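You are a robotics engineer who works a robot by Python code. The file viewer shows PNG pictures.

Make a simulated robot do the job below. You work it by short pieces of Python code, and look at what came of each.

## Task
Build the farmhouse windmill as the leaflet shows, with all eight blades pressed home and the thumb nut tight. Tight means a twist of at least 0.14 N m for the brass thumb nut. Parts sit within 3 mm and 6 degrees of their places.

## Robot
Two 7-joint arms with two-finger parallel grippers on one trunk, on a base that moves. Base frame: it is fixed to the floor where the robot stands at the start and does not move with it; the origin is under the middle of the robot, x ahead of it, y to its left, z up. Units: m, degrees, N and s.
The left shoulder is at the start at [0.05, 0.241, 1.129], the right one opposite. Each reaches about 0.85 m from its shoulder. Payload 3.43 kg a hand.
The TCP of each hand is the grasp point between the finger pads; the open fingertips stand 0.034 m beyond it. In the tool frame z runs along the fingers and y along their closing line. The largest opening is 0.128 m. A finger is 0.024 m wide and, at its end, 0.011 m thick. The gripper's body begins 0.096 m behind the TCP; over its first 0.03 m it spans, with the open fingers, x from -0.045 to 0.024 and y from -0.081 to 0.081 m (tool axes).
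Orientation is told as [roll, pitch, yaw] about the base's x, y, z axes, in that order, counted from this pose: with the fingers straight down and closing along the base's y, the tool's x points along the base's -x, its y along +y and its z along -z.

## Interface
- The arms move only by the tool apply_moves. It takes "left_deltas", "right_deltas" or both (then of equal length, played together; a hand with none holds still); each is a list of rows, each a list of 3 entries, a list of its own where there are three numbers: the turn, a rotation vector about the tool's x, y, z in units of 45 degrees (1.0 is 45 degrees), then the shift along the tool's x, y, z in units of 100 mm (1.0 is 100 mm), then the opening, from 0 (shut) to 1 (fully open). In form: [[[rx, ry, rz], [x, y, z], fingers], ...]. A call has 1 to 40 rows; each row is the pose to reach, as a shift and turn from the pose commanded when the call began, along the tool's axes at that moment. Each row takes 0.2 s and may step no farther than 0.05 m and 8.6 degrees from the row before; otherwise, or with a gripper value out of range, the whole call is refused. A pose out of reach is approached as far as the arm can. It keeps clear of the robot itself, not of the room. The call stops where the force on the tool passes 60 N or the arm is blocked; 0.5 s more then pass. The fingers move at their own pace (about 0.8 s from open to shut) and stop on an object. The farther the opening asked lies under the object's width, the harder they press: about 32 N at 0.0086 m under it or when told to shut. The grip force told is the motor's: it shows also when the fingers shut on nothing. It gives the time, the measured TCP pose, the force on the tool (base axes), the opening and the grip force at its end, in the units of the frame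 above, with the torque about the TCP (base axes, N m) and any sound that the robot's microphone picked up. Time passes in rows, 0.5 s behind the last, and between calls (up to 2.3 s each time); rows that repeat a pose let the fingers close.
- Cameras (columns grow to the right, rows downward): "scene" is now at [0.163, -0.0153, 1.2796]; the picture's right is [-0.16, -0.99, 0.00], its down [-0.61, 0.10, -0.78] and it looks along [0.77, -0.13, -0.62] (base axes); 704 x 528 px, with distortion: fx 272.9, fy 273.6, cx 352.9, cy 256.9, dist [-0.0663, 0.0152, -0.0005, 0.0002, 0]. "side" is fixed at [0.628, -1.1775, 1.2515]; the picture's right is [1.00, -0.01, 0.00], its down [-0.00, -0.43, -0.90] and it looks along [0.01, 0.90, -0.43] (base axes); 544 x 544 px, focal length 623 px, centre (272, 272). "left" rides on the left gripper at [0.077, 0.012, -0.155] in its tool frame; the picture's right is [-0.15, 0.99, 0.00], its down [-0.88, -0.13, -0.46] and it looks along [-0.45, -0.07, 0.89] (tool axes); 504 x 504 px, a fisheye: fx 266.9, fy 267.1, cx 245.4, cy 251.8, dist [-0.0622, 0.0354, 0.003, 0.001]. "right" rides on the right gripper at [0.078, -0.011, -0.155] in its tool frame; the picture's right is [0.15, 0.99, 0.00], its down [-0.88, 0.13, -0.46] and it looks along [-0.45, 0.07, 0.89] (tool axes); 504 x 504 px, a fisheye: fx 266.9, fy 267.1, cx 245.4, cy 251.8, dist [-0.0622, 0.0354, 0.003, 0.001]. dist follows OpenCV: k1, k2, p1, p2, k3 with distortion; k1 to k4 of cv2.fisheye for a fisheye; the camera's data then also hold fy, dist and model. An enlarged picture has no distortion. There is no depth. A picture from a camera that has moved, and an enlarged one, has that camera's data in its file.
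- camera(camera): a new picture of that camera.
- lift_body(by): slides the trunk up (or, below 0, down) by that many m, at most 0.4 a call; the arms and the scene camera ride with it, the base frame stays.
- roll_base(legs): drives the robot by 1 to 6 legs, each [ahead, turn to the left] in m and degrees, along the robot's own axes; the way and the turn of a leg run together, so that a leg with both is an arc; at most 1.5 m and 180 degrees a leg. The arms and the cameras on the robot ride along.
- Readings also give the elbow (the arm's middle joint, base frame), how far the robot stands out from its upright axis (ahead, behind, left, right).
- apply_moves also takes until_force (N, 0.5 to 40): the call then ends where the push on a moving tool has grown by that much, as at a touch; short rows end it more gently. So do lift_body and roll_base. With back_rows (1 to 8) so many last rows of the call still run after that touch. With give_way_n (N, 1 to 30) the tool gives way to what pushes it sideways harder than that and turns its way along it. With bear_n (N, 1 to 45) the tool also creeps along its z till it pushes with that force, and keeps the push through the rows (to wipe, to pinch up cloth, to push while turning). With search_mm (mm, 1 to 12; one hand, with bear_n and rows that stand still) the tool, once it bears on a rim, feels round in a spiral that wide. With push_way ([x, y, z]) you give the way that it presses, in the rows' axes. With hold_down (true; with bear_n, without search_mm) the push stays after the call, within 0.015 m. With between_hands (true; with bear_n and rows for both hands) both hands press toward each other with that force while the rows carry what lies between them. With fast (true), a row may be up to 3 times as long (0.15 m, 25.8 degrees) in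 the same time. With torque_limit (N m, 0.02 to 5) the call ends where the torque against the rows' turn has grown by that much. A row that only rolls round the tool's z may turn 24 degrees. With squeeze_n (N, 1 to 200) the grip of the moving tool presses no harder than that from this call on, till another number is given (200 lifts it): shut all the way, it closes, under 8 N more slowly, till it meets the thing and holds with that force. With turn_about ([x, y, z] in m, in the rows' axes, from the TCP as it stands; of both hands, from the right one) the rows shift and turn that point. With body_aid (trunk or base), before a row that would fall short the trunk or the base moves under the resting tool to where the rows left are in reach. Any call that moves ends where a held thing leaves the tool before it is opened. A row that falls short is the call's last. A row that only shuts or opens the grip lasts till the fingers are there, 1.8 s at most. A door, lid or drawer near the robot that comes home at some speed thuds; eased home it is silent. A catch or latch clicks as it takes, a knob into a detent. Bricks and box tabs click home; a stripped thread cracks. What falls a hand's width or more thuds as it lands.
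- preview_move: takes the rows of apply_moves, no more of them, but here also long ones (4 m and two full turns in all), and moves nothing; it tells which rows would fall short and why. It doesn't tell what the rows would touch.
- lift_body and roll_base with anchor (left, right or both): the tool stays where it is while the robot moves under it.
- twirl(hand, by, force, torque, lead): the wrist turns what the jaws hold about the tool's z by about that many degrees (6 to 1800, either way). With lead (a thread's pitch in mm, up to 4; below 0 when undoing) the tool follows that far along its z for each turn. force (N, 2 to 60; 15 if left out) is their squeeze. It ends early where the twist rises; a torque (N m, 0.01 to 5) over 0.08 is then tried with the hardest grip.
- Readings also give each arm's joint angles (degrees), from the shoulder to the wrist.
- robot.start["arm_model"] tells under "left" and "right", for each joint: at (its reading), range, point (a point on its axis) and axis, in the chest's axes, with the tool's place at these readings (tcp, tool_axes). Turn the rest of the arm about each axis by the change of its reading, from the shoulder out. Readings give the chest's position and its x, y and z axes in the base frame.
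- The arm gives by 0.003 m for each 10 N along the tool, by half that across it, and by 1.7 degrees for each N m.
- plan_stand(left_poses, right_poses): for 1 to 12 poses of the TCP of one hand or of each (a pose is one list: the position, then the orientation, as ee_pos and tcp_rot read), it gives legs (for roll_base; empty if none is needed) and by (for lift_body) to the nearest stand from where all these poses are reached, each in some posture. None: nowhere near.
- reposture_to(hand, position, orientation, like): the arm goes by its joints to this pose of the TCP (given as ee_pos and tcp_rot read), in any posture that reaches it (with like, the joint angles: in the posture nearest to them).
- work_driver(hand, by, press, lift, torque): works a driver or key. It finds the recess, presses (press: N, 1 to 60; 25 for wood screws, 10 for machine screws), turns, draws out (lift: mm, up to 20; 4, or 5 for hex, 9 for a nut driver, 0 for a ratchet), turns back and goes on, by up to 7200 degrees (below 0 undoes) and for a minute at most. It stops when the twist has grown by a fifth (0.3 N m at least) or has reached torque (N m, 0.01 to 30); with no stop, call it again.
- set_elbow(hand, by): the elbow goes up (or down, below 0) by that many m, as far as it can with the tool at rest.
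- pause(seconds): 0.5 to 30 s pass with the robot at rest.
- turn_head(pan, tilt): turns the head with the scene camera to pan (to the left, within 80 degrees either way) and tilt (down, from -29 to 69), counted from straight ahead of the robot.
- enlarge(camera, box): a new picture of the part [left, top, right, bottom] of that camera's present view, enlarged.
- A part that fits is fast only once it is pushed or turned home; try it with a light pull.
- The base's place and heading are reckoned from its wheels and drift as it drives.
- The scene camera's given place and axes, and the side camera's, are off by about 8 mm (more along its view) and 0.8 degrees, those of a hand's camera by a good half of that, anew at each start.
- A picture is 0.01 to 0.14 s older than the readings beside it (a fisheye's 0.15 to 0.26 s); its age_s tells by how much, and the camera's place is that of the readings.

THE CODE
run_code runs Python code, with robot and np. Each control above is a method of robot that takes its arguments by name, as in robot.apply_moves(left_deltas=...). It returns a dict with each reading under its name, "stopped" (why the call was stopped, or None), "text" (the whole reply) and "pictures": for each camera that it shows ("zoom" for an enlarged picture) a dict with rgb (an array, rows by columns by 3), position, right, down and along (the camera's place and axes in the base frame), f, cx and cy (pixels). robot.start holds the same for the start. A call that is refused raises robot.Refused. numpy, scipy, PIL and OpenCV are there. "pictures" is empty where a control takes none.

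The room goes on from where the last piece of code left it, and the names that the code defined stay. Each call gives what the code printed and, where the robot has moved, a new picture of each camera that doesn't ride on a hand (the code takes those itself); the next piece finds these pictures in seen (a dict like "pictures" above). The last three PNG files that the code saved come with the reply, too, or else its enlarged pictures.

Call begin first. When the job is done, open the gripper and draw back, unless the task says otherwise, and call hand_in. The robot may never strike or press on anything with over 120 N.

Request:
begin()

```text
The code runs in /workdir/runs/start0.
time: 0.0
left_ee_pos: [0.4162, 0.1438, 1.1225]
left_tcp_rot: [0.1, -0.1, -0.1]
left_force: [-0.9, -0.5, -0.1]
left_moment: [0.0, -0.02, -0.04]
left_gripper_width: 0.1279
left_grasp_force: 0.1
left_joint angles: [114.9, 33.1, -80.2, 94.6, -66.0, 110.6, -112.2]
left_elbow: [0.2903, 0.3952, 1.2466]
right_ee_pos: [0.3079, -0.2096, 1.095]
right_tcp_rot: [0.2, 0.0, 0.0]
right_force: [-0.6, 1.0, -0.4]
right_moment: [-0.02, 0.0, 0.0]
right_gripper_width: 0.1279
right_grasp_force: 0.0
right_joint angles: [-13.4, 136.7, 44.3, 122.5, -40.1, 82.7, -126.5]
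right_elbow: [0.1177, -0.4412, 1.3535]
trunk travel left (down, up): [-0.3, 0.101]
robot x, y, heading: [0.0011, -0.0032, -0.1]
stands out: [0.461, 0.28, 0.459, 0.515]
chest position: [0.0011, -0.0003, 1.1291]
chest axes: [[1.0, 0.0, 0.0], [0.0, 1.0, 0.0], [0.0, 0.0, 1.0]]
head pan, tilt: [-9.3, 38.4]
at 0 s; pictures: scene, side
```

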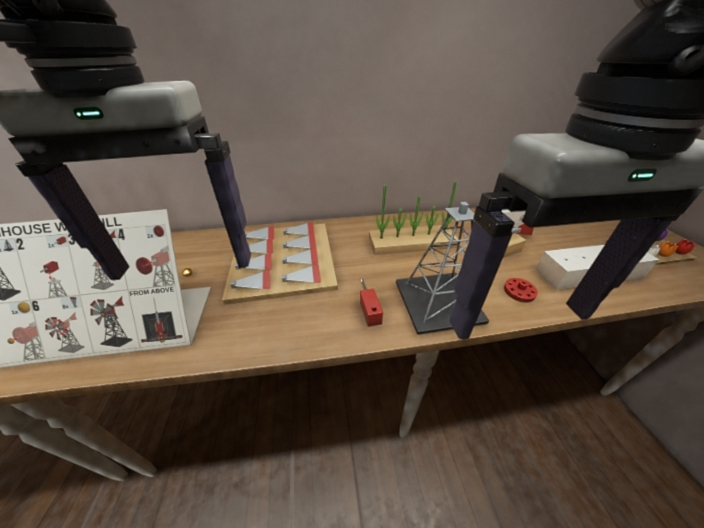

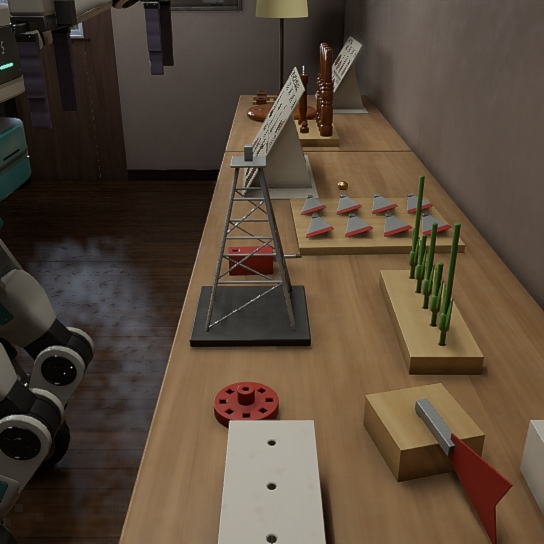

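```python
from PIL import Image
import cv2
def save(p,name):
    Image.fromarray(np.asarray(p['rgb']).astype(np.uint8)).save(name)
print(robot.start.keys())
print(robot.start['arm_model'])
r=robot.enlarge(camera='scene',box=[0,200,200,380]); print(r['text']); save(r['pictures']['zoom'],'z1.png')
print({k:v for k,v in r['pictures']['zoom'].items() if k!='rgb'}, r['pictures']['zoom']['rgb'].shape)
r=robot.camera(camera='left'); save(r['pictures']['left'],'l.png')
print({k:v for k,v in r['pictures']['left'].items() if k!='rgb'})
r=robot.camera(camera='right'); save(r['pictures']['right'],'r.png')
```

```text
dict_keys(['stopped', 'text', 'time', 'left_ee_pos', 'left_tcp_rot', 'left_force', 'left_moment', 'left_gripper_width', 'left_grasp_force', 'left_joint angles', 'left_elbow', 'right_ee_pos', 'right_tcp_rot', 'right_force', 'right_moment', 'right_gripper_width', 'right_grasp_force', 'right_joint angles', 'right_elbow', 'trunk travel left (down, up)', 'robot x, y, heading', 'stands out', 'chest position', 'chest axes', 'head pan, tilt', 'pictures', 'arm_model'])
{'left': {'at': [114.91, 33.15, -80.16, 94.62, -65.98, 110.64, -112.24], 'range': [[-66.0, 170.0], [-23.0, 147.0], [-147.0, 147.0], [2.0, 144.0], [-164.0, 164.0], [-115.0, 115.0], [-172.0, 172.0]], 'point': [[0.05, 0.1767, 0.0], [0.05, 0.2411, 0.0], [0.1206, 0.292, 0.0328], [0.2937, 0.3942, 0.1169], [0.3436, 0.3206, 0.1584], [0.4158, 0.1438, 0.2303], [0.4159, 0.1439, 0.1753]], 'axis': [[0.0, -1.0, 0.0], [-0.4212, 0.0, 0.907], [-0.7594, -0.5468, -0.3526], [0.4997, -0.143, -0.8543], [-0.3542, 0.8663, -0.3522], [0.9254, 0.3789, 0.0014], [-0.0012, -0.0009, 1.0]], 'slides': [False, False, False, False, False, False, False], 'tcp': [0.4161, 0.144, -0.0057], 'tool_axes': [[-1.0, -0.0005, -0.0012], [-0.0005, 1.0, 0.0009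], [0.0012, 0.0009, -1.0]]}, 'right': {'at': [-13.39, 136.66, 44.31, 122.45, -40.11, 82.68, -126.54], 'range': [[-66.0, 170.0], [-23.0, 147.0], [-147.0, 147.0], [2.0, 144.0], [-164.0, 164.0], [-115.0, 115.0], [-172.0, 172.0]], 'point': [[0.05, -0.1768, 0.0], [0.05, -0.2412, 0.0], [0.0657, -0.305, 0.0658], [0.1183, -0.4437, 0.2254], [0.1865, -0.3734, 0.2284], [0.307, -0.2108, 0.2028], [0.3071, -0.2107, 0.1478]], 'axis': [[0.0, -1.0, 0.0], [-0.9728, 0.0, 0.2315], [0.1684, -0.6863, 0.7076], [-0.5659, 0.5204, 0.6394], [0.5907, 0.797, -0.1259], [-0.8034, 0.5955, 0.0003], [0.0006, 0.0014, -1.0]], 'slides': [False, False, False, False, False, False, False], 'tcp': [0.3072, -0.2104, -0.0332], 'tool_axes': [[-1.0, 0.0002, -0.0006], [0.0002, 1.0, 0.0014], [0.0006, 0.0014, -1.0]]}}
2.71 times; it has an f, cx and cy of its own
{'position': array([ 0.163 , -0.0153,  1.2796]), 'right': array([-0.162 , -0.9868,  0.    ]), 'down': array([-0.613 ,  0.1006, -0.7837]), 'along': array([ 0.7733, -0.127 , -0.6212]), 'f': 739.3, 'cx': 1065.5, 'cy': 164.9, 'age_s': 0.101} (525, 704, 3)
{'position': array([0.3384, 0.156 , 1.2787]), 'right': array([0.1454, 0.9894, 0.0012]), 'down': array([ 0.8797, -0.1298,  0.4574]), 'along': array([ 0.4528, -0.0654, -0.8893]), 'f': 266.9, 'cx': 245.4, 'cy': 251.8, 'fy': 267.1, 'dist': array([-0.0622,  0.0354,  0.003 ,  0.001 ]), 'model': 'fisheye', 'age_s': 0.211}
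at 0 s; pictures: z1.png, l.png, r.png
```

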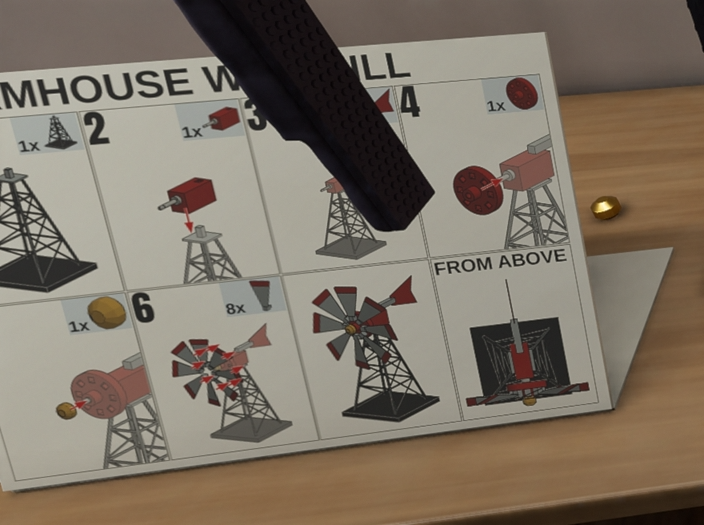

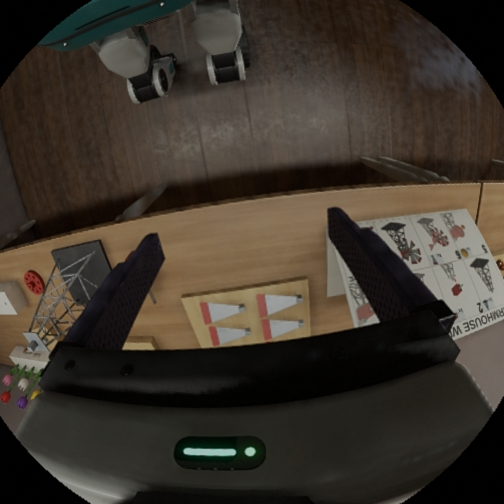

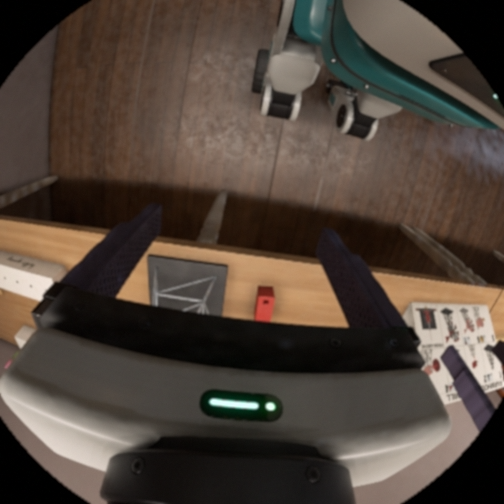

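```python
from scipy.spatial.transform import Rotation as Ro, Slerp
R0=np.diag([-1.,1.,-1.])
def rpy2R(rpy): return Ro.from_euler('xyz',rpy,degrees=True).as_matrix()@R0
def R2rpy(R): return Ro.from_matrix(R@R0.T).as_euler('xyz',degrees=True)
S={'last':robot.start}
grip={'left':1.0,'right':1.0}
cmd={}
def upd(r):
    if 'left_ee_pos' in r: S['last']=r
    return r
def pose(h):
    r=S['last']; return np.array(r[h+'_ee_pos'],float), rpy2R(r[h+'_tcp_rot'])
def mkrows(p0,Ra,p1,Rb,g,step=0.04,astep=7.5,nmin=1):
    d=Ra.T@(p1-p0); rv=Ro.from_matrix(Ra.T@Rb).as_rotvec()
    n=int(max(nmin,np.ceil(np.linalg.norm(d)/step),np.ceil(np.degrees(np.linalg.norm(rv))/astep)))
    return [[list(map(float,np.degrees(rv)*k/n/45)),list(map(float,d*k/n/0.1)),float(g)] for k in range(1,n+1)]
def brief(r,h):
    print(h,'t',r.get('time'),'pos',r[h+'_ee_pos'],'rot',r[h+'_tcp_rot'],'F',r[h+'_force'],'M',r[h+'_moment'],'w',r[h+'_gripper_width'],'gf',r[h+'_grasp_force'],'stopped',r['stopped'])
def goto(h,p=None,R=None,g=None,step=0.04,astep=7.5,hold=0,quiet=False,**kw):
    p0,Ra=pose(h)
    if p is None: p=p0
    if R is None: R=Ra
    R=np.array(R,float)
    if R.shape==(3,): R=rpy2R(R)
    if g is not None: grip[h]=g
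    rows=mkrows(p0,Ra,np.array(p,float),R,grip[h],step,astep)
    rows+= [rows[-1]]*hold
    assert len(rows)<=40,len(rows)
    r=upd(robot.apply_moves(**{h+'_deltas':rows},**kw))
    if not quiet: brief(r,h)
    return r
r=goto('left',[0.30,0.35,1.30],[0,0,0])
print(r['text'])
r=goto('right',[0.25,-0.40,1.25],[0,0,0])
r=upd(robot.turn_head(pan=30,tilt=38))
print(r['text'])
```

```text
left t 1.9 pos [0.3261, 0.3019, 1.2603] rot [0.0, 0.1, 0.0] F [0.9, -0.3, -0.3] M [0.0, 0.02, 0.0] w 0.1279 gf 0.0 stopped None
time: 1.9
left_ee_pos: [0.3261, 0.3019, 1.2603]
left_tcp_rot: [0.0, 0.1, 0.0]
left_force: [0.9, -0.3, -0.3]
left_moment: [0.0, 0.02, 0.0]
left_gripper_width: 0.1279
left_grasp_force: 0.0
left_joint angles: [168.9, 45.1, -128.8, 89.1, -40.4, 115.5, -143.3]
left_elbow: [0.1076, 0.4497, 1.3529]
left hand out of reach, approached as far as the arm can: row 7 (row 7: joint 1, 6 at its end (1 is at the shoulder); short by 0.029 m and 0.0 degrees)
right_ee_pos: [0.3082, -0.2096, 1.0949]
right_tcp_rot: [0.2, 0.0, 0.0]
right_force: [0.7, -0.3, -0.6]
right_moment: [0.03, 0.0, -0.03]
right_gripper_width: 0.1279
right_grasp_force: 0.0
right_joint angles: [-13.4, 136.6, 44.3, 122.5, -40.1, 82.6, -126.5]
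right_elbow: [0.1177, -0.4412, 1.3535]
left joints allow a turn about the tool's z of: [20.0, -310.0]
trunk travel left (down, up): [-0.3, 0.101]
robot x, y, heading: [0.0011, -0.0032, -0.1]
stands out: [0.374, 0.28, 0.524, 0.515]
chest position: [0.0014, -0.0002, 1.1293]
chest axes: [[1.0, 0.0, -0.0003], [0.0, 1.0, -0.0001], [0.0003, 0.0001, 1.0]]
head pan, tilt: [-9.3, 38.4]
right t 3.7 pos [0.2502, -0.4004, 1.248] rot [0.3, 0.0, -0.1] F [0.8, 0.0, 0.7] M [-0.01, 0.02, -0.02] w 0.1279 gf 0.1 stopped None
time: 5.1
left_ee_pos: [0.3261, 0.3017, 1.2605]
left_tcp_rot: [0.0, -0.2, 0.0]
left_force: [0.3, -0.4, 0.5]
left_moment: [-0.01, 0.02, -0.01]
left_gripper_width: 0.1279
left_grasp_force: 0.1
left_joint angles: [168.9, 45.1, -128.7, 89.2, -40.5, 115.5, -143.2]
left_elbow: [0.1087, 0.4524, 1.3549]
right_ee_pos: [0.2497, -0.4013, 1.2502]
right_tcp_rot: [0.2, 0.0, 0.0]
right_force: [-0.1, 1.1, 0.5]
right_moment: [0.0, 0.01, 0.0]
right_gripper_width: 0.1279
right_grasp_force: 0.1
right_joint angles: [20.4, 134.7, 13.5, 95.8, -38.6, 115.1, -164.9]
right_elbow: [-0.0079, -0.4584, 1.3407]
trunk travel left (down, up): [-0.3, 0.101]
robot x, y, heading: [0.0011, -0.0032, -0.1]
stands out: [0.374, 0.28, 0.524, 0.527]
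chest position: [0.0011, -0.0003, 1.1296]
chest axes: [[1.0, 0.0, 0.0], [0.0, 1.0, 0.0], [0.0, 0.0, 1.0]]
head pan, tilt: [30.1, 38.0]
at 5 s; pictures: scene, side
```

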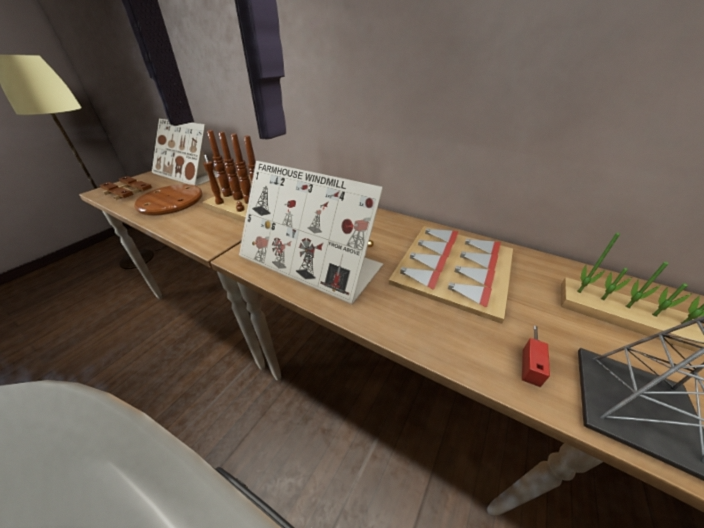

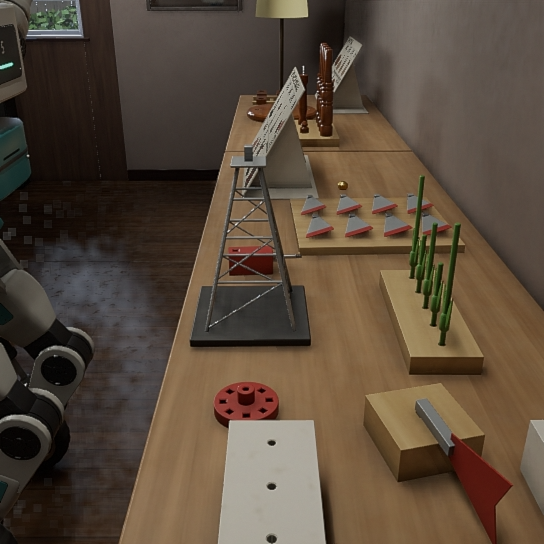

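```python
def zoom(cam,box,name):
    r=robot.enlarge(camera=cam,box=box); save(r['pictures']['zoom'],name); return r['pictures']['zoom']
z=zoom('scene',[230,155,400,305],'z1.png')
z=zoom('scene',[240,165,330,232],'z2.png')
z=zoom('scene',[300,170,390,245],'z3.png')
```

```text
at 5 s; pictures: z1.png, z2.png, z3.png
```

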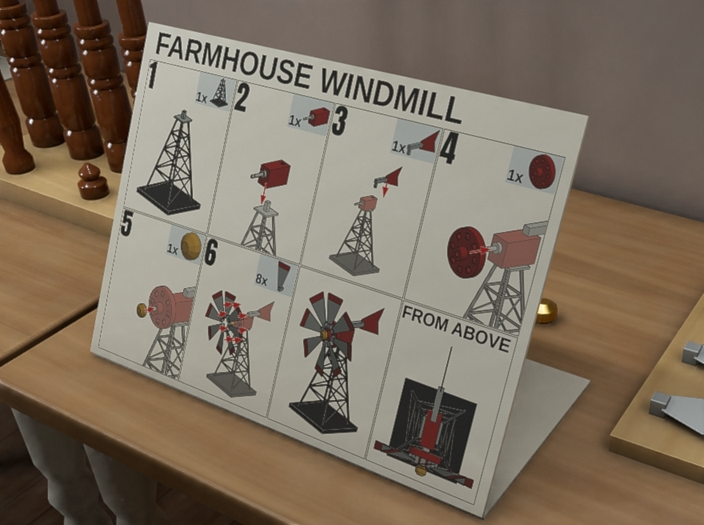

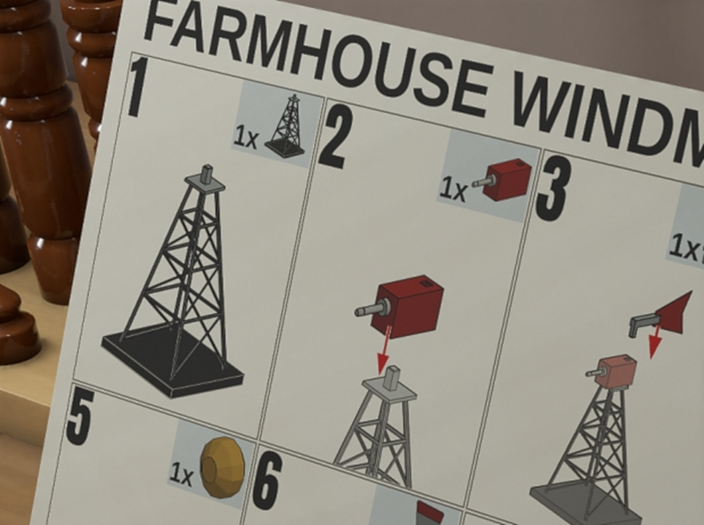

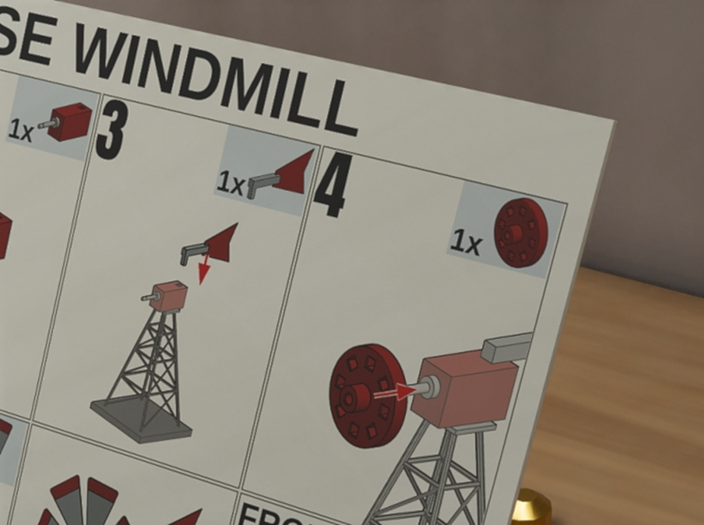

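```python
z=zoom('scene',[235,210,325,280],'z1.png')
z=zoom('scene',[285,228,375,300],'z2.png')
z=zoom('scene',[385,220,525,325],'z3.png')
```

```text
at 5 s; pictures: z1.png, z2.png, z3.png
```

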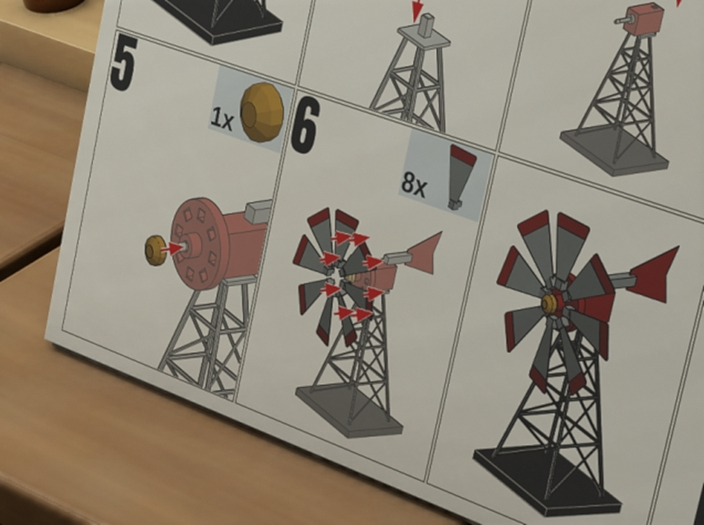

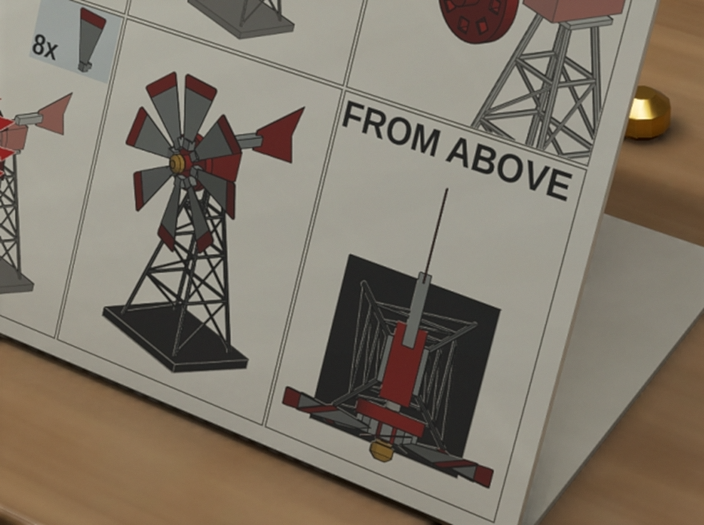

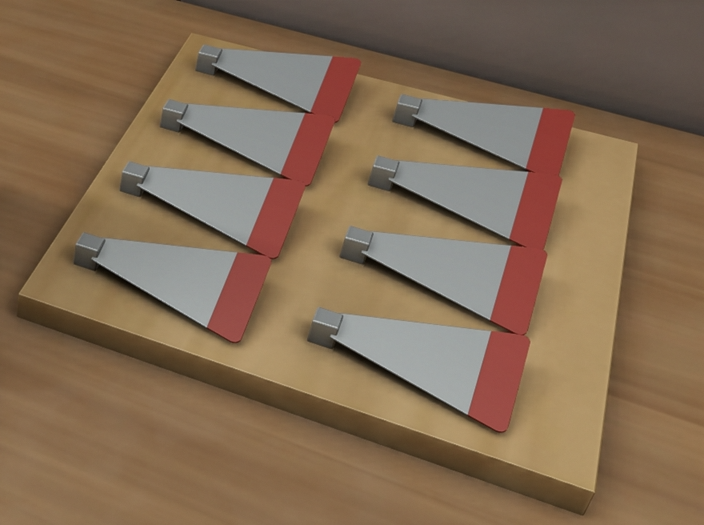

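```python
r=upd(robot.turn_head(pan=-20,tilt=40))
sc=r['pictures']
print(r['pictures'].keys())
z=zoom('side',[180,130,340,370],'z1.png')
z=zoom('side',[200,365,300,440],'z2.png')
z=zoom('side',[350,370,530,544],'z3.png')
```

```text
dict_keys([])
at 7 s; pictures: scene, side, z1.png, z2.png, z3.png
```

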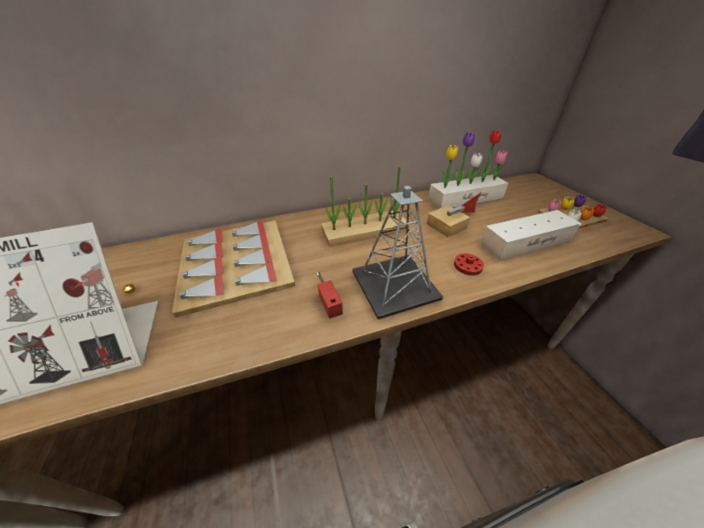

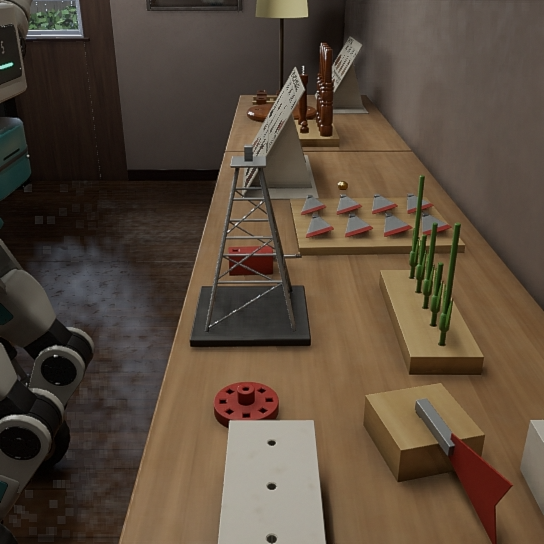

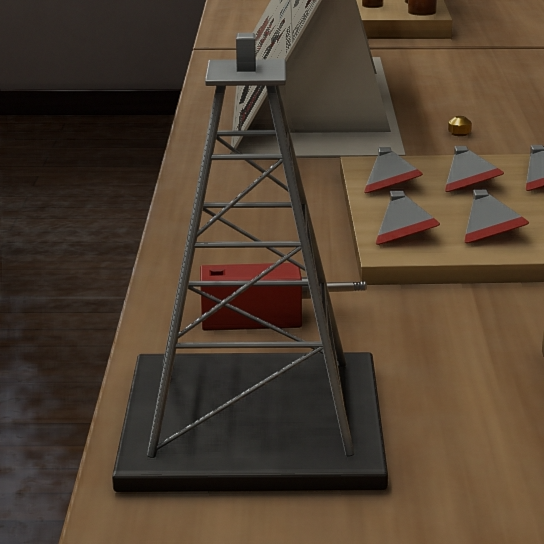

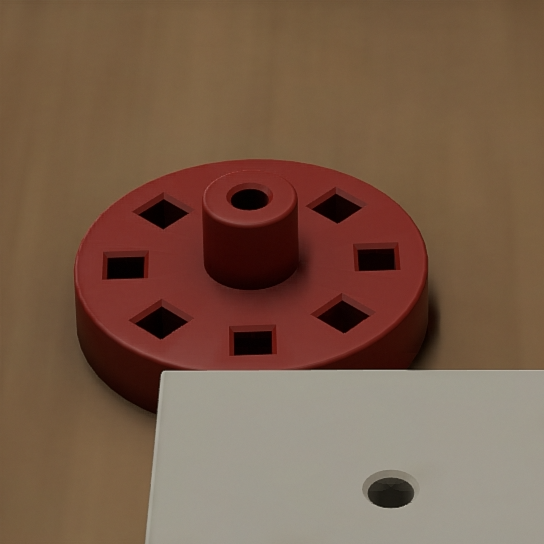

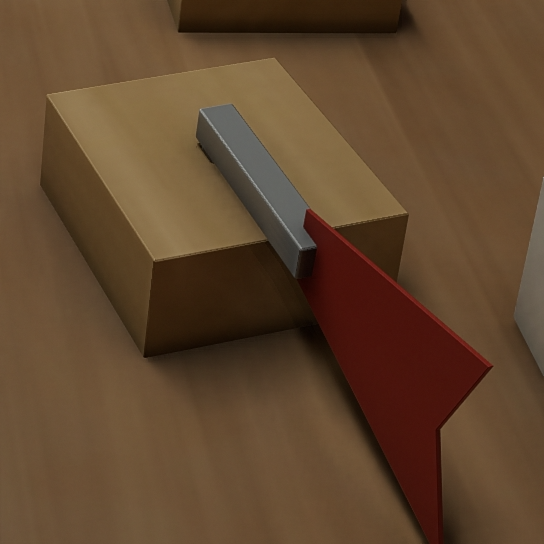

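```python
def ray(p,u,v):
    if 'dist' in p and p.get('dist') is not None:
        K=np.array([[p['f'],0,p['cx']],[0,p.get('fy',p['f']),p['cy']],[0,0,1.]])
        pt=np.array([[[u,v]]],float)
        if p.get('model')=='fisheye': x,y=cv2.fisheye.undistortPoints(pt,K,np.array(p['dist'],float))[0,0]
        else: x,y=cv2.undistortPoints(pt,K,np.array(p['dist'],float))[0,0]
    else:
        x=(u-p['cx'])/p['f']; y=(v-p['cy'])/p['f']
    d=np.array(p['along'])+x*np.array(p['right'])+y*np.array(p['down'])
    return np.array(p['position'],float), d/np.linalg.norm(d)
def proj(p,P):
    P=np.atleast_2d(np.array(P,float))-p['position']
    c=np.stack([P@p['right'],P@p['down'],P@p['along']],1)
    if 'dist' in p and p.get('dist') is not None:
        K=np.array([[p['f'],0,p['cx']],[0,p.get('fy',p['f']),p['cy']],[0,0,1.]])
        if p.get('model')=='fisheye': o=cv2.fisheye.projectPoints(c[None],np.zeros(3),np.zeros(3),K,np.array(p['dist'],float))[0][0]
        else: o=cv2.projectPoints(c,np.zeros(3),np.zeros(3),K,np.array(p['dist'],float))[0][:,0]
        return o
    return np.stack([p['cx']+p['f']*c[:,0]/c[:,2],p['cy']+p['f']*c[:,1]/c[:,2]],1)
def tri(*obs):
    A=np.zeros((3,3));b=np.zeros(3);rs=[]
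    for p,u,v in obs:
        o,d=ray(p,u,v); M=np.eye(3)-np.outer(d,d); A+=M;b+=M@o; rs.append((o,M))
    X=np.linalg.solve(A,b)
    return np.round(X,4),[round(float(np.linalg.norm(M@(X-o))),4) for o,M in rs]
def onz(p,u,v,z):
    o,d=ray(p,u,v); return np.round(o+d*(z-o[2])/d[2],4)
def onplane(p,u,v,P,n):
    o,d=ray(p,u,v); n=np.array(n,float); return o+d*((np.array(P)-o)@n)/(d@n)
sd1=zoom('side',[180,130,340,370],'z0.png')
sc1=zoom('scene',[305,175,455,325],'z1.png')
sc2=zoom('scene',[415,185,505,285],'z2.png')
sc3=zoom('scene',[305,262,365,322],'z3.png')
print(sc1['rgb'].shape,{k:v for k,v in sc1.items() if k!='rgb'})
print({k:v for k,v in sd1.items() if k!='rgb'})
```

```text
(525, 704, 3) {'position': array([ 0.1574, -0.0317,  1.2775]), 'right': array([-0.3409, -0.9401,  0.    ]), 'down': array([-0.6044,  0.2192, -0.7659]), 'along': array([ 0.72  , -0.2611, -0.6429]), 'f': 944.0, 'cx': 256.2, 'cy': 286.5, 'age_s': 0.113}
{'position': array([ 0.628 , -1.1775,  1.2515]), 'right': array([ 0.9999, -0.0108,  0.    ]), 'down': array([-0.0046, -0.4295, -0.9031]), 'along': array([ 0.0097,  0.903 , -0.4295]), 'f': 1411.2, 'cx': 299.2, 'cy': 321.9, 'age_s': 0.115}
at 7 s; pictures: z1.png, z2.png, z3.png
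```

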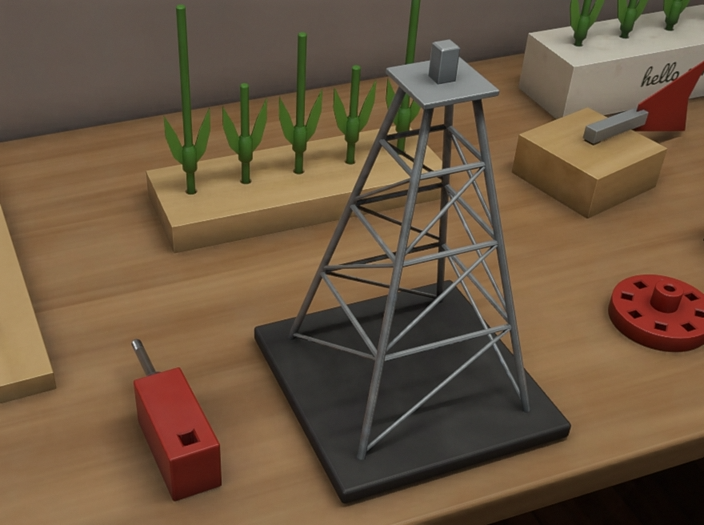

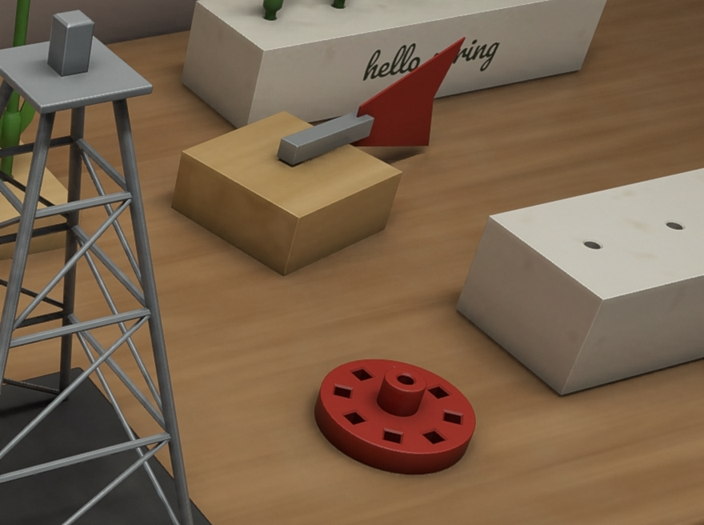

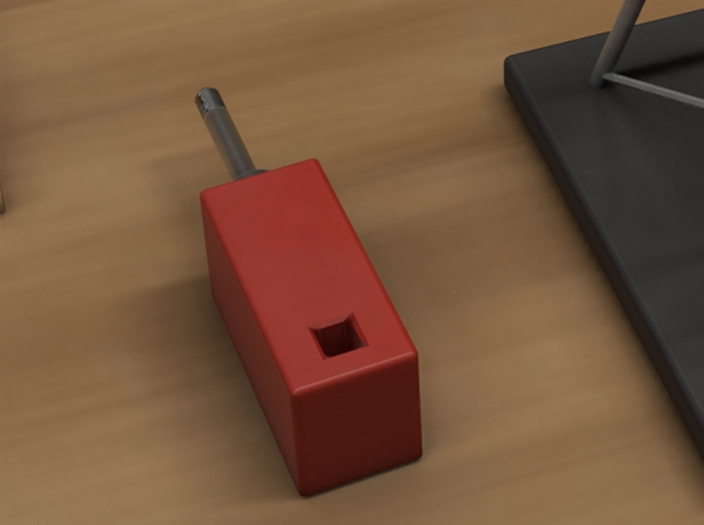

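```python
print('peg top',tri((sd1,246,35),(sc1,444,44)))
print('plate -x-y',tri((sd1,206,81),(sc1,498,91)))
print('plate -x+y',tri((sd1,208,60),(sc1,424,106)))
print('plate +x+y',tri((sd1,284,60),(sc1,387,68)))
print('base -x-y',tri((sd1,113,474),(sc1,570,425)))
print('base -x+y',tri((sd1,138,354),(sc1,343,497)))
print('base +x+y',tri((sd1,372,353),(sc1,255,328)))
print('head top -x-y',tri((sd1,201,280),(sc1,220,446)))
print('head top -x+y',tri((sd1,202,265),(sc1,169,459)))
print('head bot -x-y',tri((sd1,202,329),(sc1,221,486)))
print('head tip',tri((sd1,367,286),(sc1,136,342)))
print('head hole',tri((sd1,217,272),(sc1,188,438)))
sd2=zoom('side',[200,365,300,440],'z0.png')
print('hub top',tri((sd2,249,197),(sc2,405,380)))
sd3=zoom('side',[350,370,530,544],'z0.png')
print('tail tip',tri((sd3,493,367),(sc2,464,38)))
print('tail bar front top',tri((sd3,216,107),(sc2,285,143)))
print('block',tri((sd3,155,262),(sc2,401,172)),tri((sd3,48,95),(sc2,298,218)),tri((sd3,274,58),(sc2,182,153)))
sd4=zoom('side',[280,165,480,260],'z1.png')
sc4=zoom('scene',[110,210,310,320],'z2.png')
```

```text
peg top (array([ 0.6029, -0.3087,  1.0339]), [0.0023, 0.0023])
plate -x-y (array([ 0.5783, -0.3338,  1.0116]), [0.0027, 0.0027])
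plate -x+y (array([ 0.5772, -0.2848,  1.0116]), [0.0027, 0.0027])
plate +x+y (array([ 0.6264, -0.2855,  1.0116]), [0.0025, 0.0025])
base -x-y (array([ 0.5117, -0.3959,  0.7689]), [0.0049, 0.0049])
base -x+y (array([ 0.5114, -0.2187,  0.766 ]), [0.0051, 0.0051])
base +x+y (array([ 0.6897, -0.2208,  0.7658]), [0.0055, 0.0055])
head top -x-y (array([ 0.557 , -0.1482,  0.7958]), [0.0049, 0.0049])
head top -x+y (array([ 0.557 , -0.1137,  0.795 ]), [0.0036, 0.0036])
head bot -x-y (array([ 0.5569, -0.148 ,  0.753 ]), [0.0043, 0.0043])
head tip (array([ 0.6915, -0.1242,  0.779 ]), [0.0047, 0.0047])
head hole (array([ 0.5698, -0.1304,  0.7957]), [0.0039, 0.0039])
hub top (array([ 0.5977, -0.5437,  0.7868]), [0.0054, 0.0054])
tail tip (array([ 0.8398, -0.7669,  0.8411]), [0.0073, 0.0073])
tail bar front top (array([ 0.8003, -0.6027,  0.812 ]), [0.0059, 0.0059])
block (array([ 0.7647, -0.67  ,  0.7968]), [0.0063, 0.0063]) (array([ 0.7415, -0.5745,  0.797 ]), [0.0062, 0.0062]) (array([ 0.8366, -0.5511,  0.796 ]), [0.0071, 0.0071])
at 7 s; pictures: z0.png, z1.png, z2.png
```

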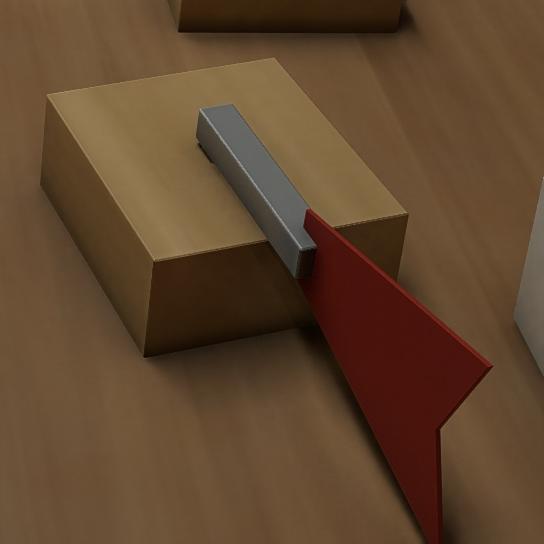

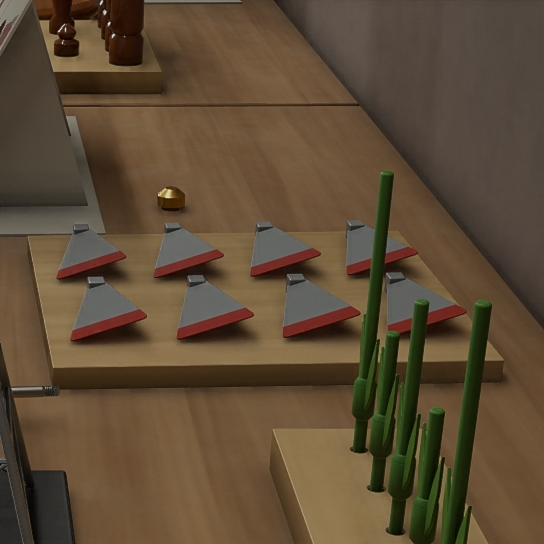

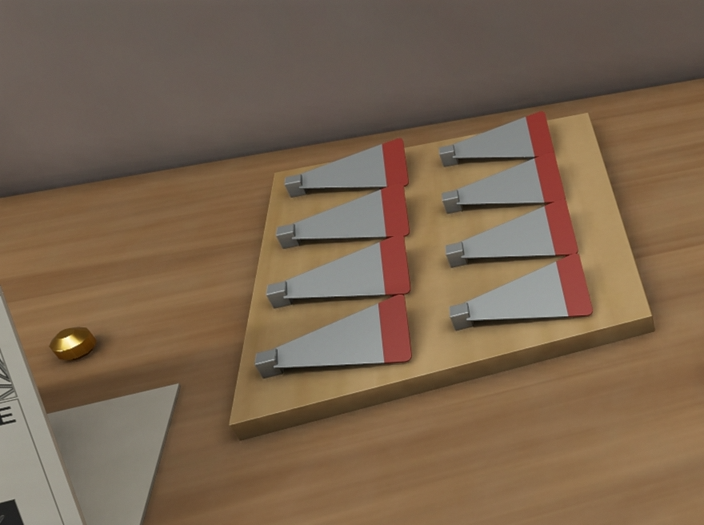

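```python
import time
a=zoom('side',[222,135,274,187],'z1.png')
b=zoom('scene',[385,180,429,213],'z2.png')
c=zoom('side',[290,170,380,250],'z3.png')
print(a['f'],b['f'],c['f'])
```

```text
6513.1 3907.3 3763.1
at 7 s; pictures: z1.png, z2.png, z3.png
```

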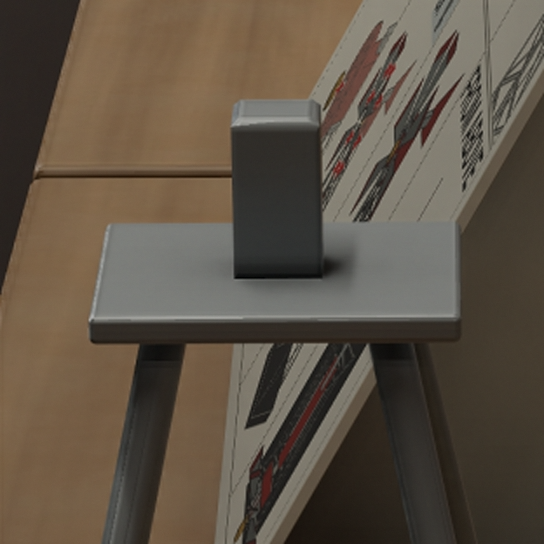

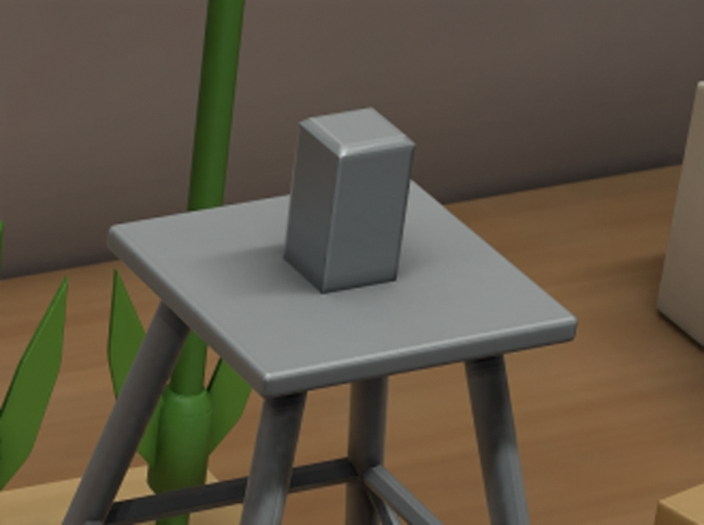

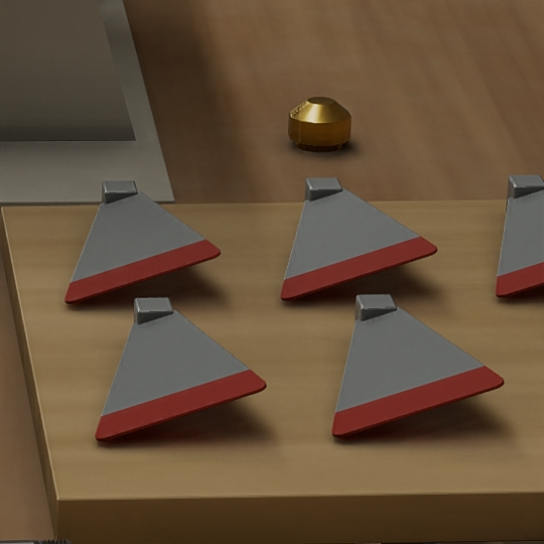

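```python
sdp=[(81,227),(171,226),(263,224),(356,222),(95,279),(195,278),(295,276),(394,274)]
scp=[(265,355),(276,287),(286,230),(293,179),(458,308),(454,247),(450,195),(447,149)]
for a_,b_ in zip(sdp,scp): print(tri((sd4,*a_),(sc4,*b_)))
print('nut',tri((sd4,171,197),(sc4,73,343)))
print('tray',tri((sd4,52,366),(sc4,653,316)),tri((sd4,502,361),(sc4,587,114)),tri((sd4,28,236),(sc4,230,425)))
AM=robot.start['arm_model']
def fk(h,q,full=False):
    m=AM[h]; T=np.eye(4); pts=[]
    for i in range(7):
        ax=np.array(m['axis'][i]); ax=ax/np.linalg.norm(ax); pt=np.array(m['point'][i])
        pts.append((T@np.r_[pt,1])[:3])
        R=Ro.from_rotvec(ax*np.radians(q[i]-m['at'][i])).as_matrix()
        Ti=np.eye(4);Ti[:3,:3]=R;Ti[:3,3]=pt-R@pt
        T=T@Ti
    p=(T@np.r_[m['tcp'],1])[:3]; R=T[:3,:3]@np.array(m['tool_axes']).T
    return (p,R,pts) if full else (p,R)
for h in ('left','right'):
    p,R=fk(h,S['last'][h+'_joint angles']); print(p+S['last']['chest position'],S['last'][h+'_ee_pos'],R2rpy(R))
for poses in ([[0.95,0.17,0.81,0,0,90]],[[0.95,0.17,0.81,0,0,-90]],[[0.95,0.05,0.81,0,0,-90]]):
    print(robot.plan_stand(left_poses=poses))
```

```text
(array([0.7302, 0.2172, 0.783 ]), [0.0026, 0.0026])
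(array([0.808 , 0.2179, 0.7831]), [0.0028, 0.0028])
(array([0.887 , 0.2191, 0.7828]), [0.0044, 0.0044])
(array([0.9677, 0.2213, 0.7827]), [0.0053, 0.0053])
(array([0.732 , 0.0818, 0.7848]), [0.0031, 0.0031])
(array([0.811 , 0.083 , 0.7843]), [0.0037, 0.0037])
(array([0.8901, 0.0849, 0.7839]), [0.0049, 0.0049])
(array([0.9688, 0.0859, 0.7841]), [0.0056, 0.0056])
nut (array([0.8261, 0.3738, 0.7587]), [0.0043, 0.0043])
tray (array([ 0.6899, -0.0592,  0.7695]), [0.0047, 0.0047]) (array([ 1.0172, -0.05  ,  0.766 ]), [0.0062, 0.0062]) (array([0.6851, 0.241 , 0.7665]), [0.0032, 0.0032])
[0.32710194 0.30150631 1.26005232] [0.3261, 0.3017, 1.2605] [ 0.02052472 -0.09978393 -0.01097773]
[ 0.2513008  -0.4011275   1.24962022] [0.2497, -0.4013, 1.2501] [ 0.13802724 -0.03695701  0.0182526 ]
{'stopped': None, 'text': 'legs: [[0.0, 18.4], [0.2372, 0.0], [0.0, -78.4]]\nby: -0.1', 'legs': [[0.0, 18.4], [0.2372, 0.0], [0.0, -78.4]], 'by': -0.1, 'pictures': {}}
{'stopped': None, 'text': 'legs: [[0.0, 18.4], [0.2372, 0.0], [0.0, -78.4]]\nby: -0.1', 'legs': [[0.0, 18.4], [0.2372, 0.0], [0.0, -78.4]], 'by': -0.1, 'pictures': {}}
{'stopped': None, 'text': 'legs: [[0.225, 0.0], [0.0, -60.0]]\nby: -0.1', 'legs': [[0.225, 0.0], [0.0, -60.0]], 'by': -0.1, 'pictures': {}}
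at 7 s; pictures: scene, side
```

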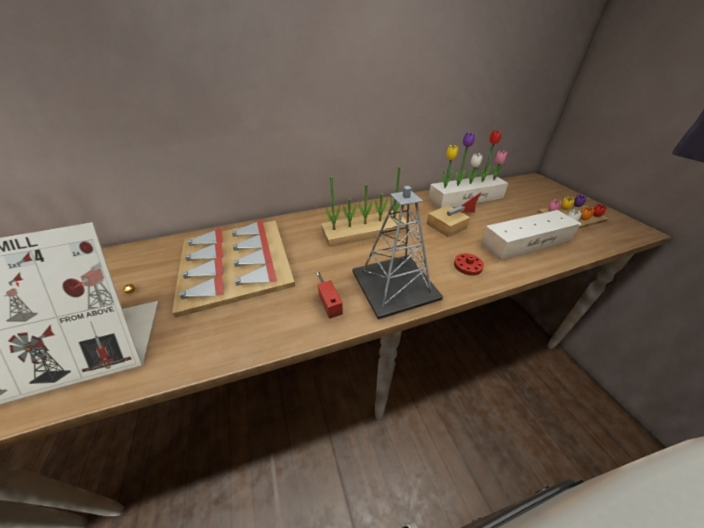

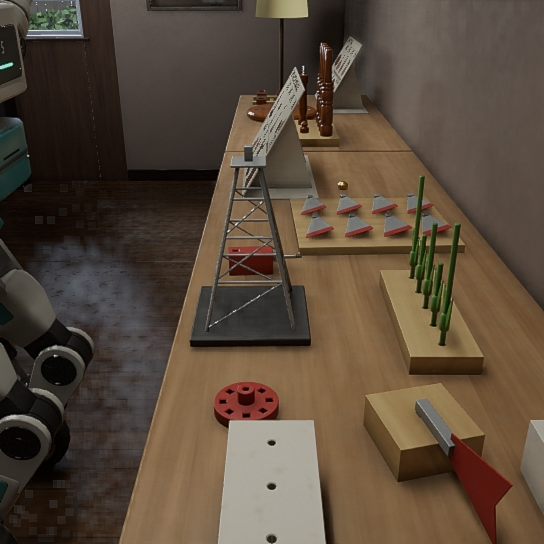

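```python
from scipy.optimize import least_squares
def chest():
    r=S['last']; return np.array(r['chest position']),np.array(r['chest axes']).T
def ik(h,p,R,C=None,q0=None,n=12,seed=0,ret_all=False):
    c,Rc=C if C is not None else chest()
    pl=Rc.T@(np.array(p)-c); Rl=Rc.T@R
    rg=np.array(AM[h]['range']); mid=rg.mean(1); half=(rg[:,1]-rg[:,0])/2
    rng=np.random.default_rng(seed); out=[]
    def f(q):
        pp,RR=fk(h,q)
        return np.r_[(pp-pl)*1000,Ro.from_matrix(RR.T@Rl).as_rotvec()*200,0.5*((q-mid)/half)**3]
    for k in range(n):
        qi=np.clip(q0,rg[:,0]+.1,rg[:,1]-.1) if (q0 is not None and k==0) else mid+half*rng.uniform(-.8,.8,7)
        s=least_squares(f,qi,bounds=(rg[:,0],rg[:,1]),max_nfev=60)
        e=np.linalg.norm(s.fun[:6])
        if e<1.0:
            mg=np.min(half-np.abs(s.x-mid)); el=Rc@fk(h,s.x,True)[2][3]+c
            out.append((round(mg,1),np.round(s.x,0),np.round(el,3)))
    out.sort(key=lambda t:-t[0])
    return out if ret_all else (out[0] if out else None)
t=time.time()
for p,rp in (([0.59,-0.13,0.81],[0,0,0]),([0.59,-0.13,0.81],[0,0,180]),([0.6,-0.31,1.08],[0,0,0]),([0.6,-0.31,1.08],[0,0,180])):
    print(p,rp); 
    for o in ik('right',p,rpy2R(rp),ret_all=True,n=8)[:4]: print('   ',o)
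print(time.time()-t)
r=goto('right',[0.40,-0.20,1.10],[0,0,0]); print(r['right_joint angles'],r['right_elbow'])
r=goto('right',[0.56,-0.12,0.92],[0,0,0]); print(r['right_joint angles'],r['right_elbow'])
r=robot.camera(camera='right'); save(r['pictures']['right'],'r.png')
```

```text
[0.59, -0.13, 0.81] [0, 0, 0]
    (np.float64(35.5), array([  91.,   14., -111.,   56.,  103.,  -73.,   40.]), array([ 0.356, -0.3  ,  1.129]))
    (np.float64(32.7), array([  85.,   16.,  -97.,   56.,  -89.,   80., -139.]), array([ 0.353, -0.307,  1.099]))
    (np.float64(32.7), array([  85.,   16.,  -97.,   56.,  -89.,   80., -139.]), array([ 0.353, -0.307,  1.099]))
[0.59, -0.13, 0.81] [0, 0, 180]
    (np.float64(36.2), array([  86.,   16., -100.,   56.,  -87.,   79.,   41.]), array([ 0.354, -0.307,  1.104]))
    (np.float64(22.2), array([  71.,   14.,  -69.,   56., -114.,   93.,   38.]), array([ 0.342, -0.3  ,  1.039]))
[0.6, -0.31, 1.08] [0, 0, 0]
    (np.float64(10.7), array([ 117.,  -12.,  113.,   42., -119.,  -99.,  -27.]), array([ 0.329, -0.193,  1.26 ]))
    (np.float64(9.7), array([ 114.,  -13.,  104.,   42., -111., -102.,  -28.]), array([ 0.333, -0.189,  1.248]))
    (np.float64(6.9), array([ 112.,   27.,  -99.,   42.,  -78.,  105., -165.]), array([ 0.316, -0.365,  1.234]))
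    (np.float64(6.6), array([ 113.,   27., -103.,   42.,  -74.,  104., -165.]), array([ 0.314, -0.364,  1.239]))
[0.6, -0.31, 1.08] [0, 0, 180]
    (np.float64(12.6), array([ 115.,   27., -108.,   42.,  -70.,  102.,   14.]), array([ 0.313, -0.363,  1.245]))
    (np.float64(11.9), array([ 114.,   27., -106.,   42.,  -72.,  103.,   14.]), array([ 0.314, -0.364,  1.242]))
    (np.float64(9.8), array([114., -13., 106.,  42.,  67., 101., -28.]), array([ 0.332, -0.19 ,  1.251]))
    (np.float64(7.0), array([ 112.,   27.,  -98.,   42.,  101., -106., -165.]), array([ 0.317, -0.366,  1.232]))
9.170959711074829
right t 8.8 pos [0.398, -0.2005, 1.1013] rot [-0.3, 0.1, -0.1] F [-0.2, -0.6, -0.2] M [0.02, -0.03, 0.02] w 0.1279 gf 0.1 stopped None
[-32.3, 141.7, 54.7, 103.8, -47.8, 87.9, -129.5] [0.1961, -0.422, 1.3351]
right t 10.0 pos [0.4831, -0.1567, 1.0026] rot [-0.1, -0.1, 0.0] F [-0.6, 0.5, 0.0] M [-0.03, -0.02, -0.02] w 0.1279 gf 0.1 stopped None
[-65.9, 146.9, 76.1, 91.6, -70.1, 89.3, -124.1] [0.2992, -0.3919, 1.2342]
at 10 s; pictures: scene, side, r.png
```

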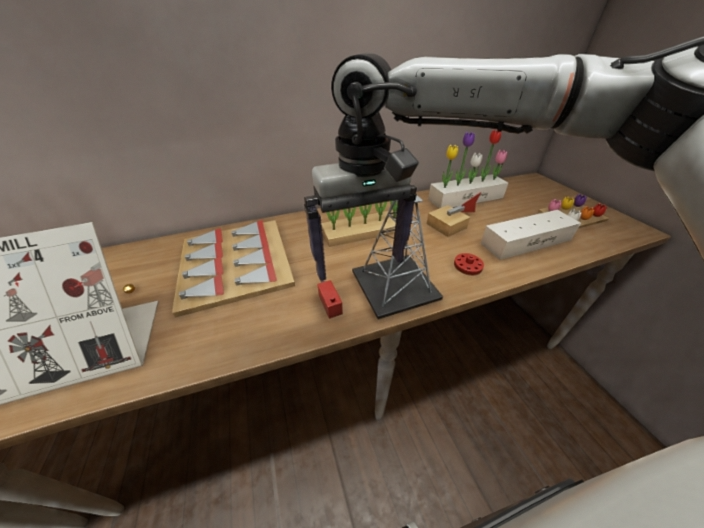

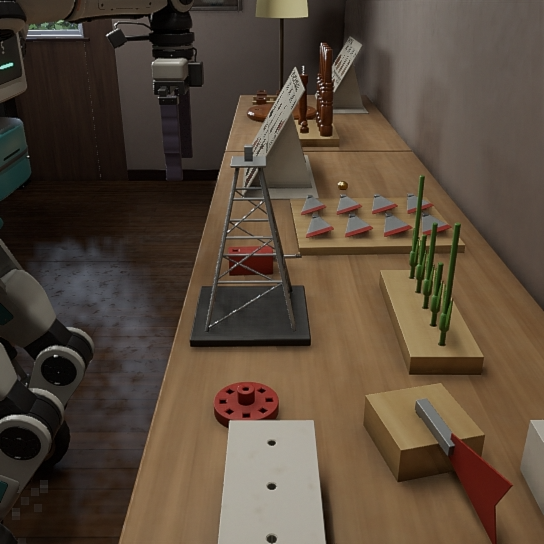

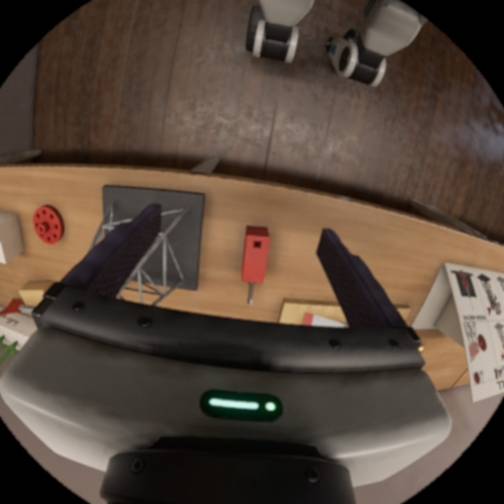

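```python
KNOWN=('time','left_','right_','trunk travel','robot x','stands out','chest','head pan','left joints allow','right joints allow')
def extra(r):
    return [l for l in r['text'].split('\n') if l and not l.startswith(KNOWN)]
def brief(r,h):
    print(h,'t',r.get('time'),'pos',r[h+'_ee_pos'],'rot',r[h+'_tcp_rot'],'F',r[h+'_force'],'M',r[h+'_moment'],'w',r[h+'_gripper_width'],'gf',r[h+'_grasp_force'],'q',[int(round(x)) for x in r[h+'_joint angles']],'stop',r['stopped'],*extra(r))
r=goto('right',[0.38,-0.22,1.08],[0,0,0])
sol=ik('right',[0.40,-0.20,1.05],rpy2R([0,0,0]),ret_all=True,n=10)
for o in sol: print(o)
```

```text
right t 11.3 pos [0.3817, -0.2205, 1.0787] rot [0.1, -0.5, -0.1] F [0.0, -0.3, 0.1] M [0.0, 0.0, -0.04] w 0.1279 gf 0.1 q [-44, 131, 70, 111, -58, 95, -122] stop None
(np.float64(19.5), array([ 123.,   47., -101.,  109.,  -64.,   96., -118.]), array([ 0.242, -0.453,  1.249]))
(np.float64(19.5), array([ 123.,   47., -101.,  109.,  -64.,   96., -118.]), array([ 0.242, -0.453,  1.249]))
(np.float64(17.6), array([120.,  47., -97., 109., 114., -97.,  62.]), array([ 0.247, -0.454,  1.239]))
(np.float64(8.9), array([ -40.,  138.,   57.,  109.,  -55.,   84., -125.]), array([ 0.214, -0.435,  1.307]))
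at 11 s; pictures: scene, side
```

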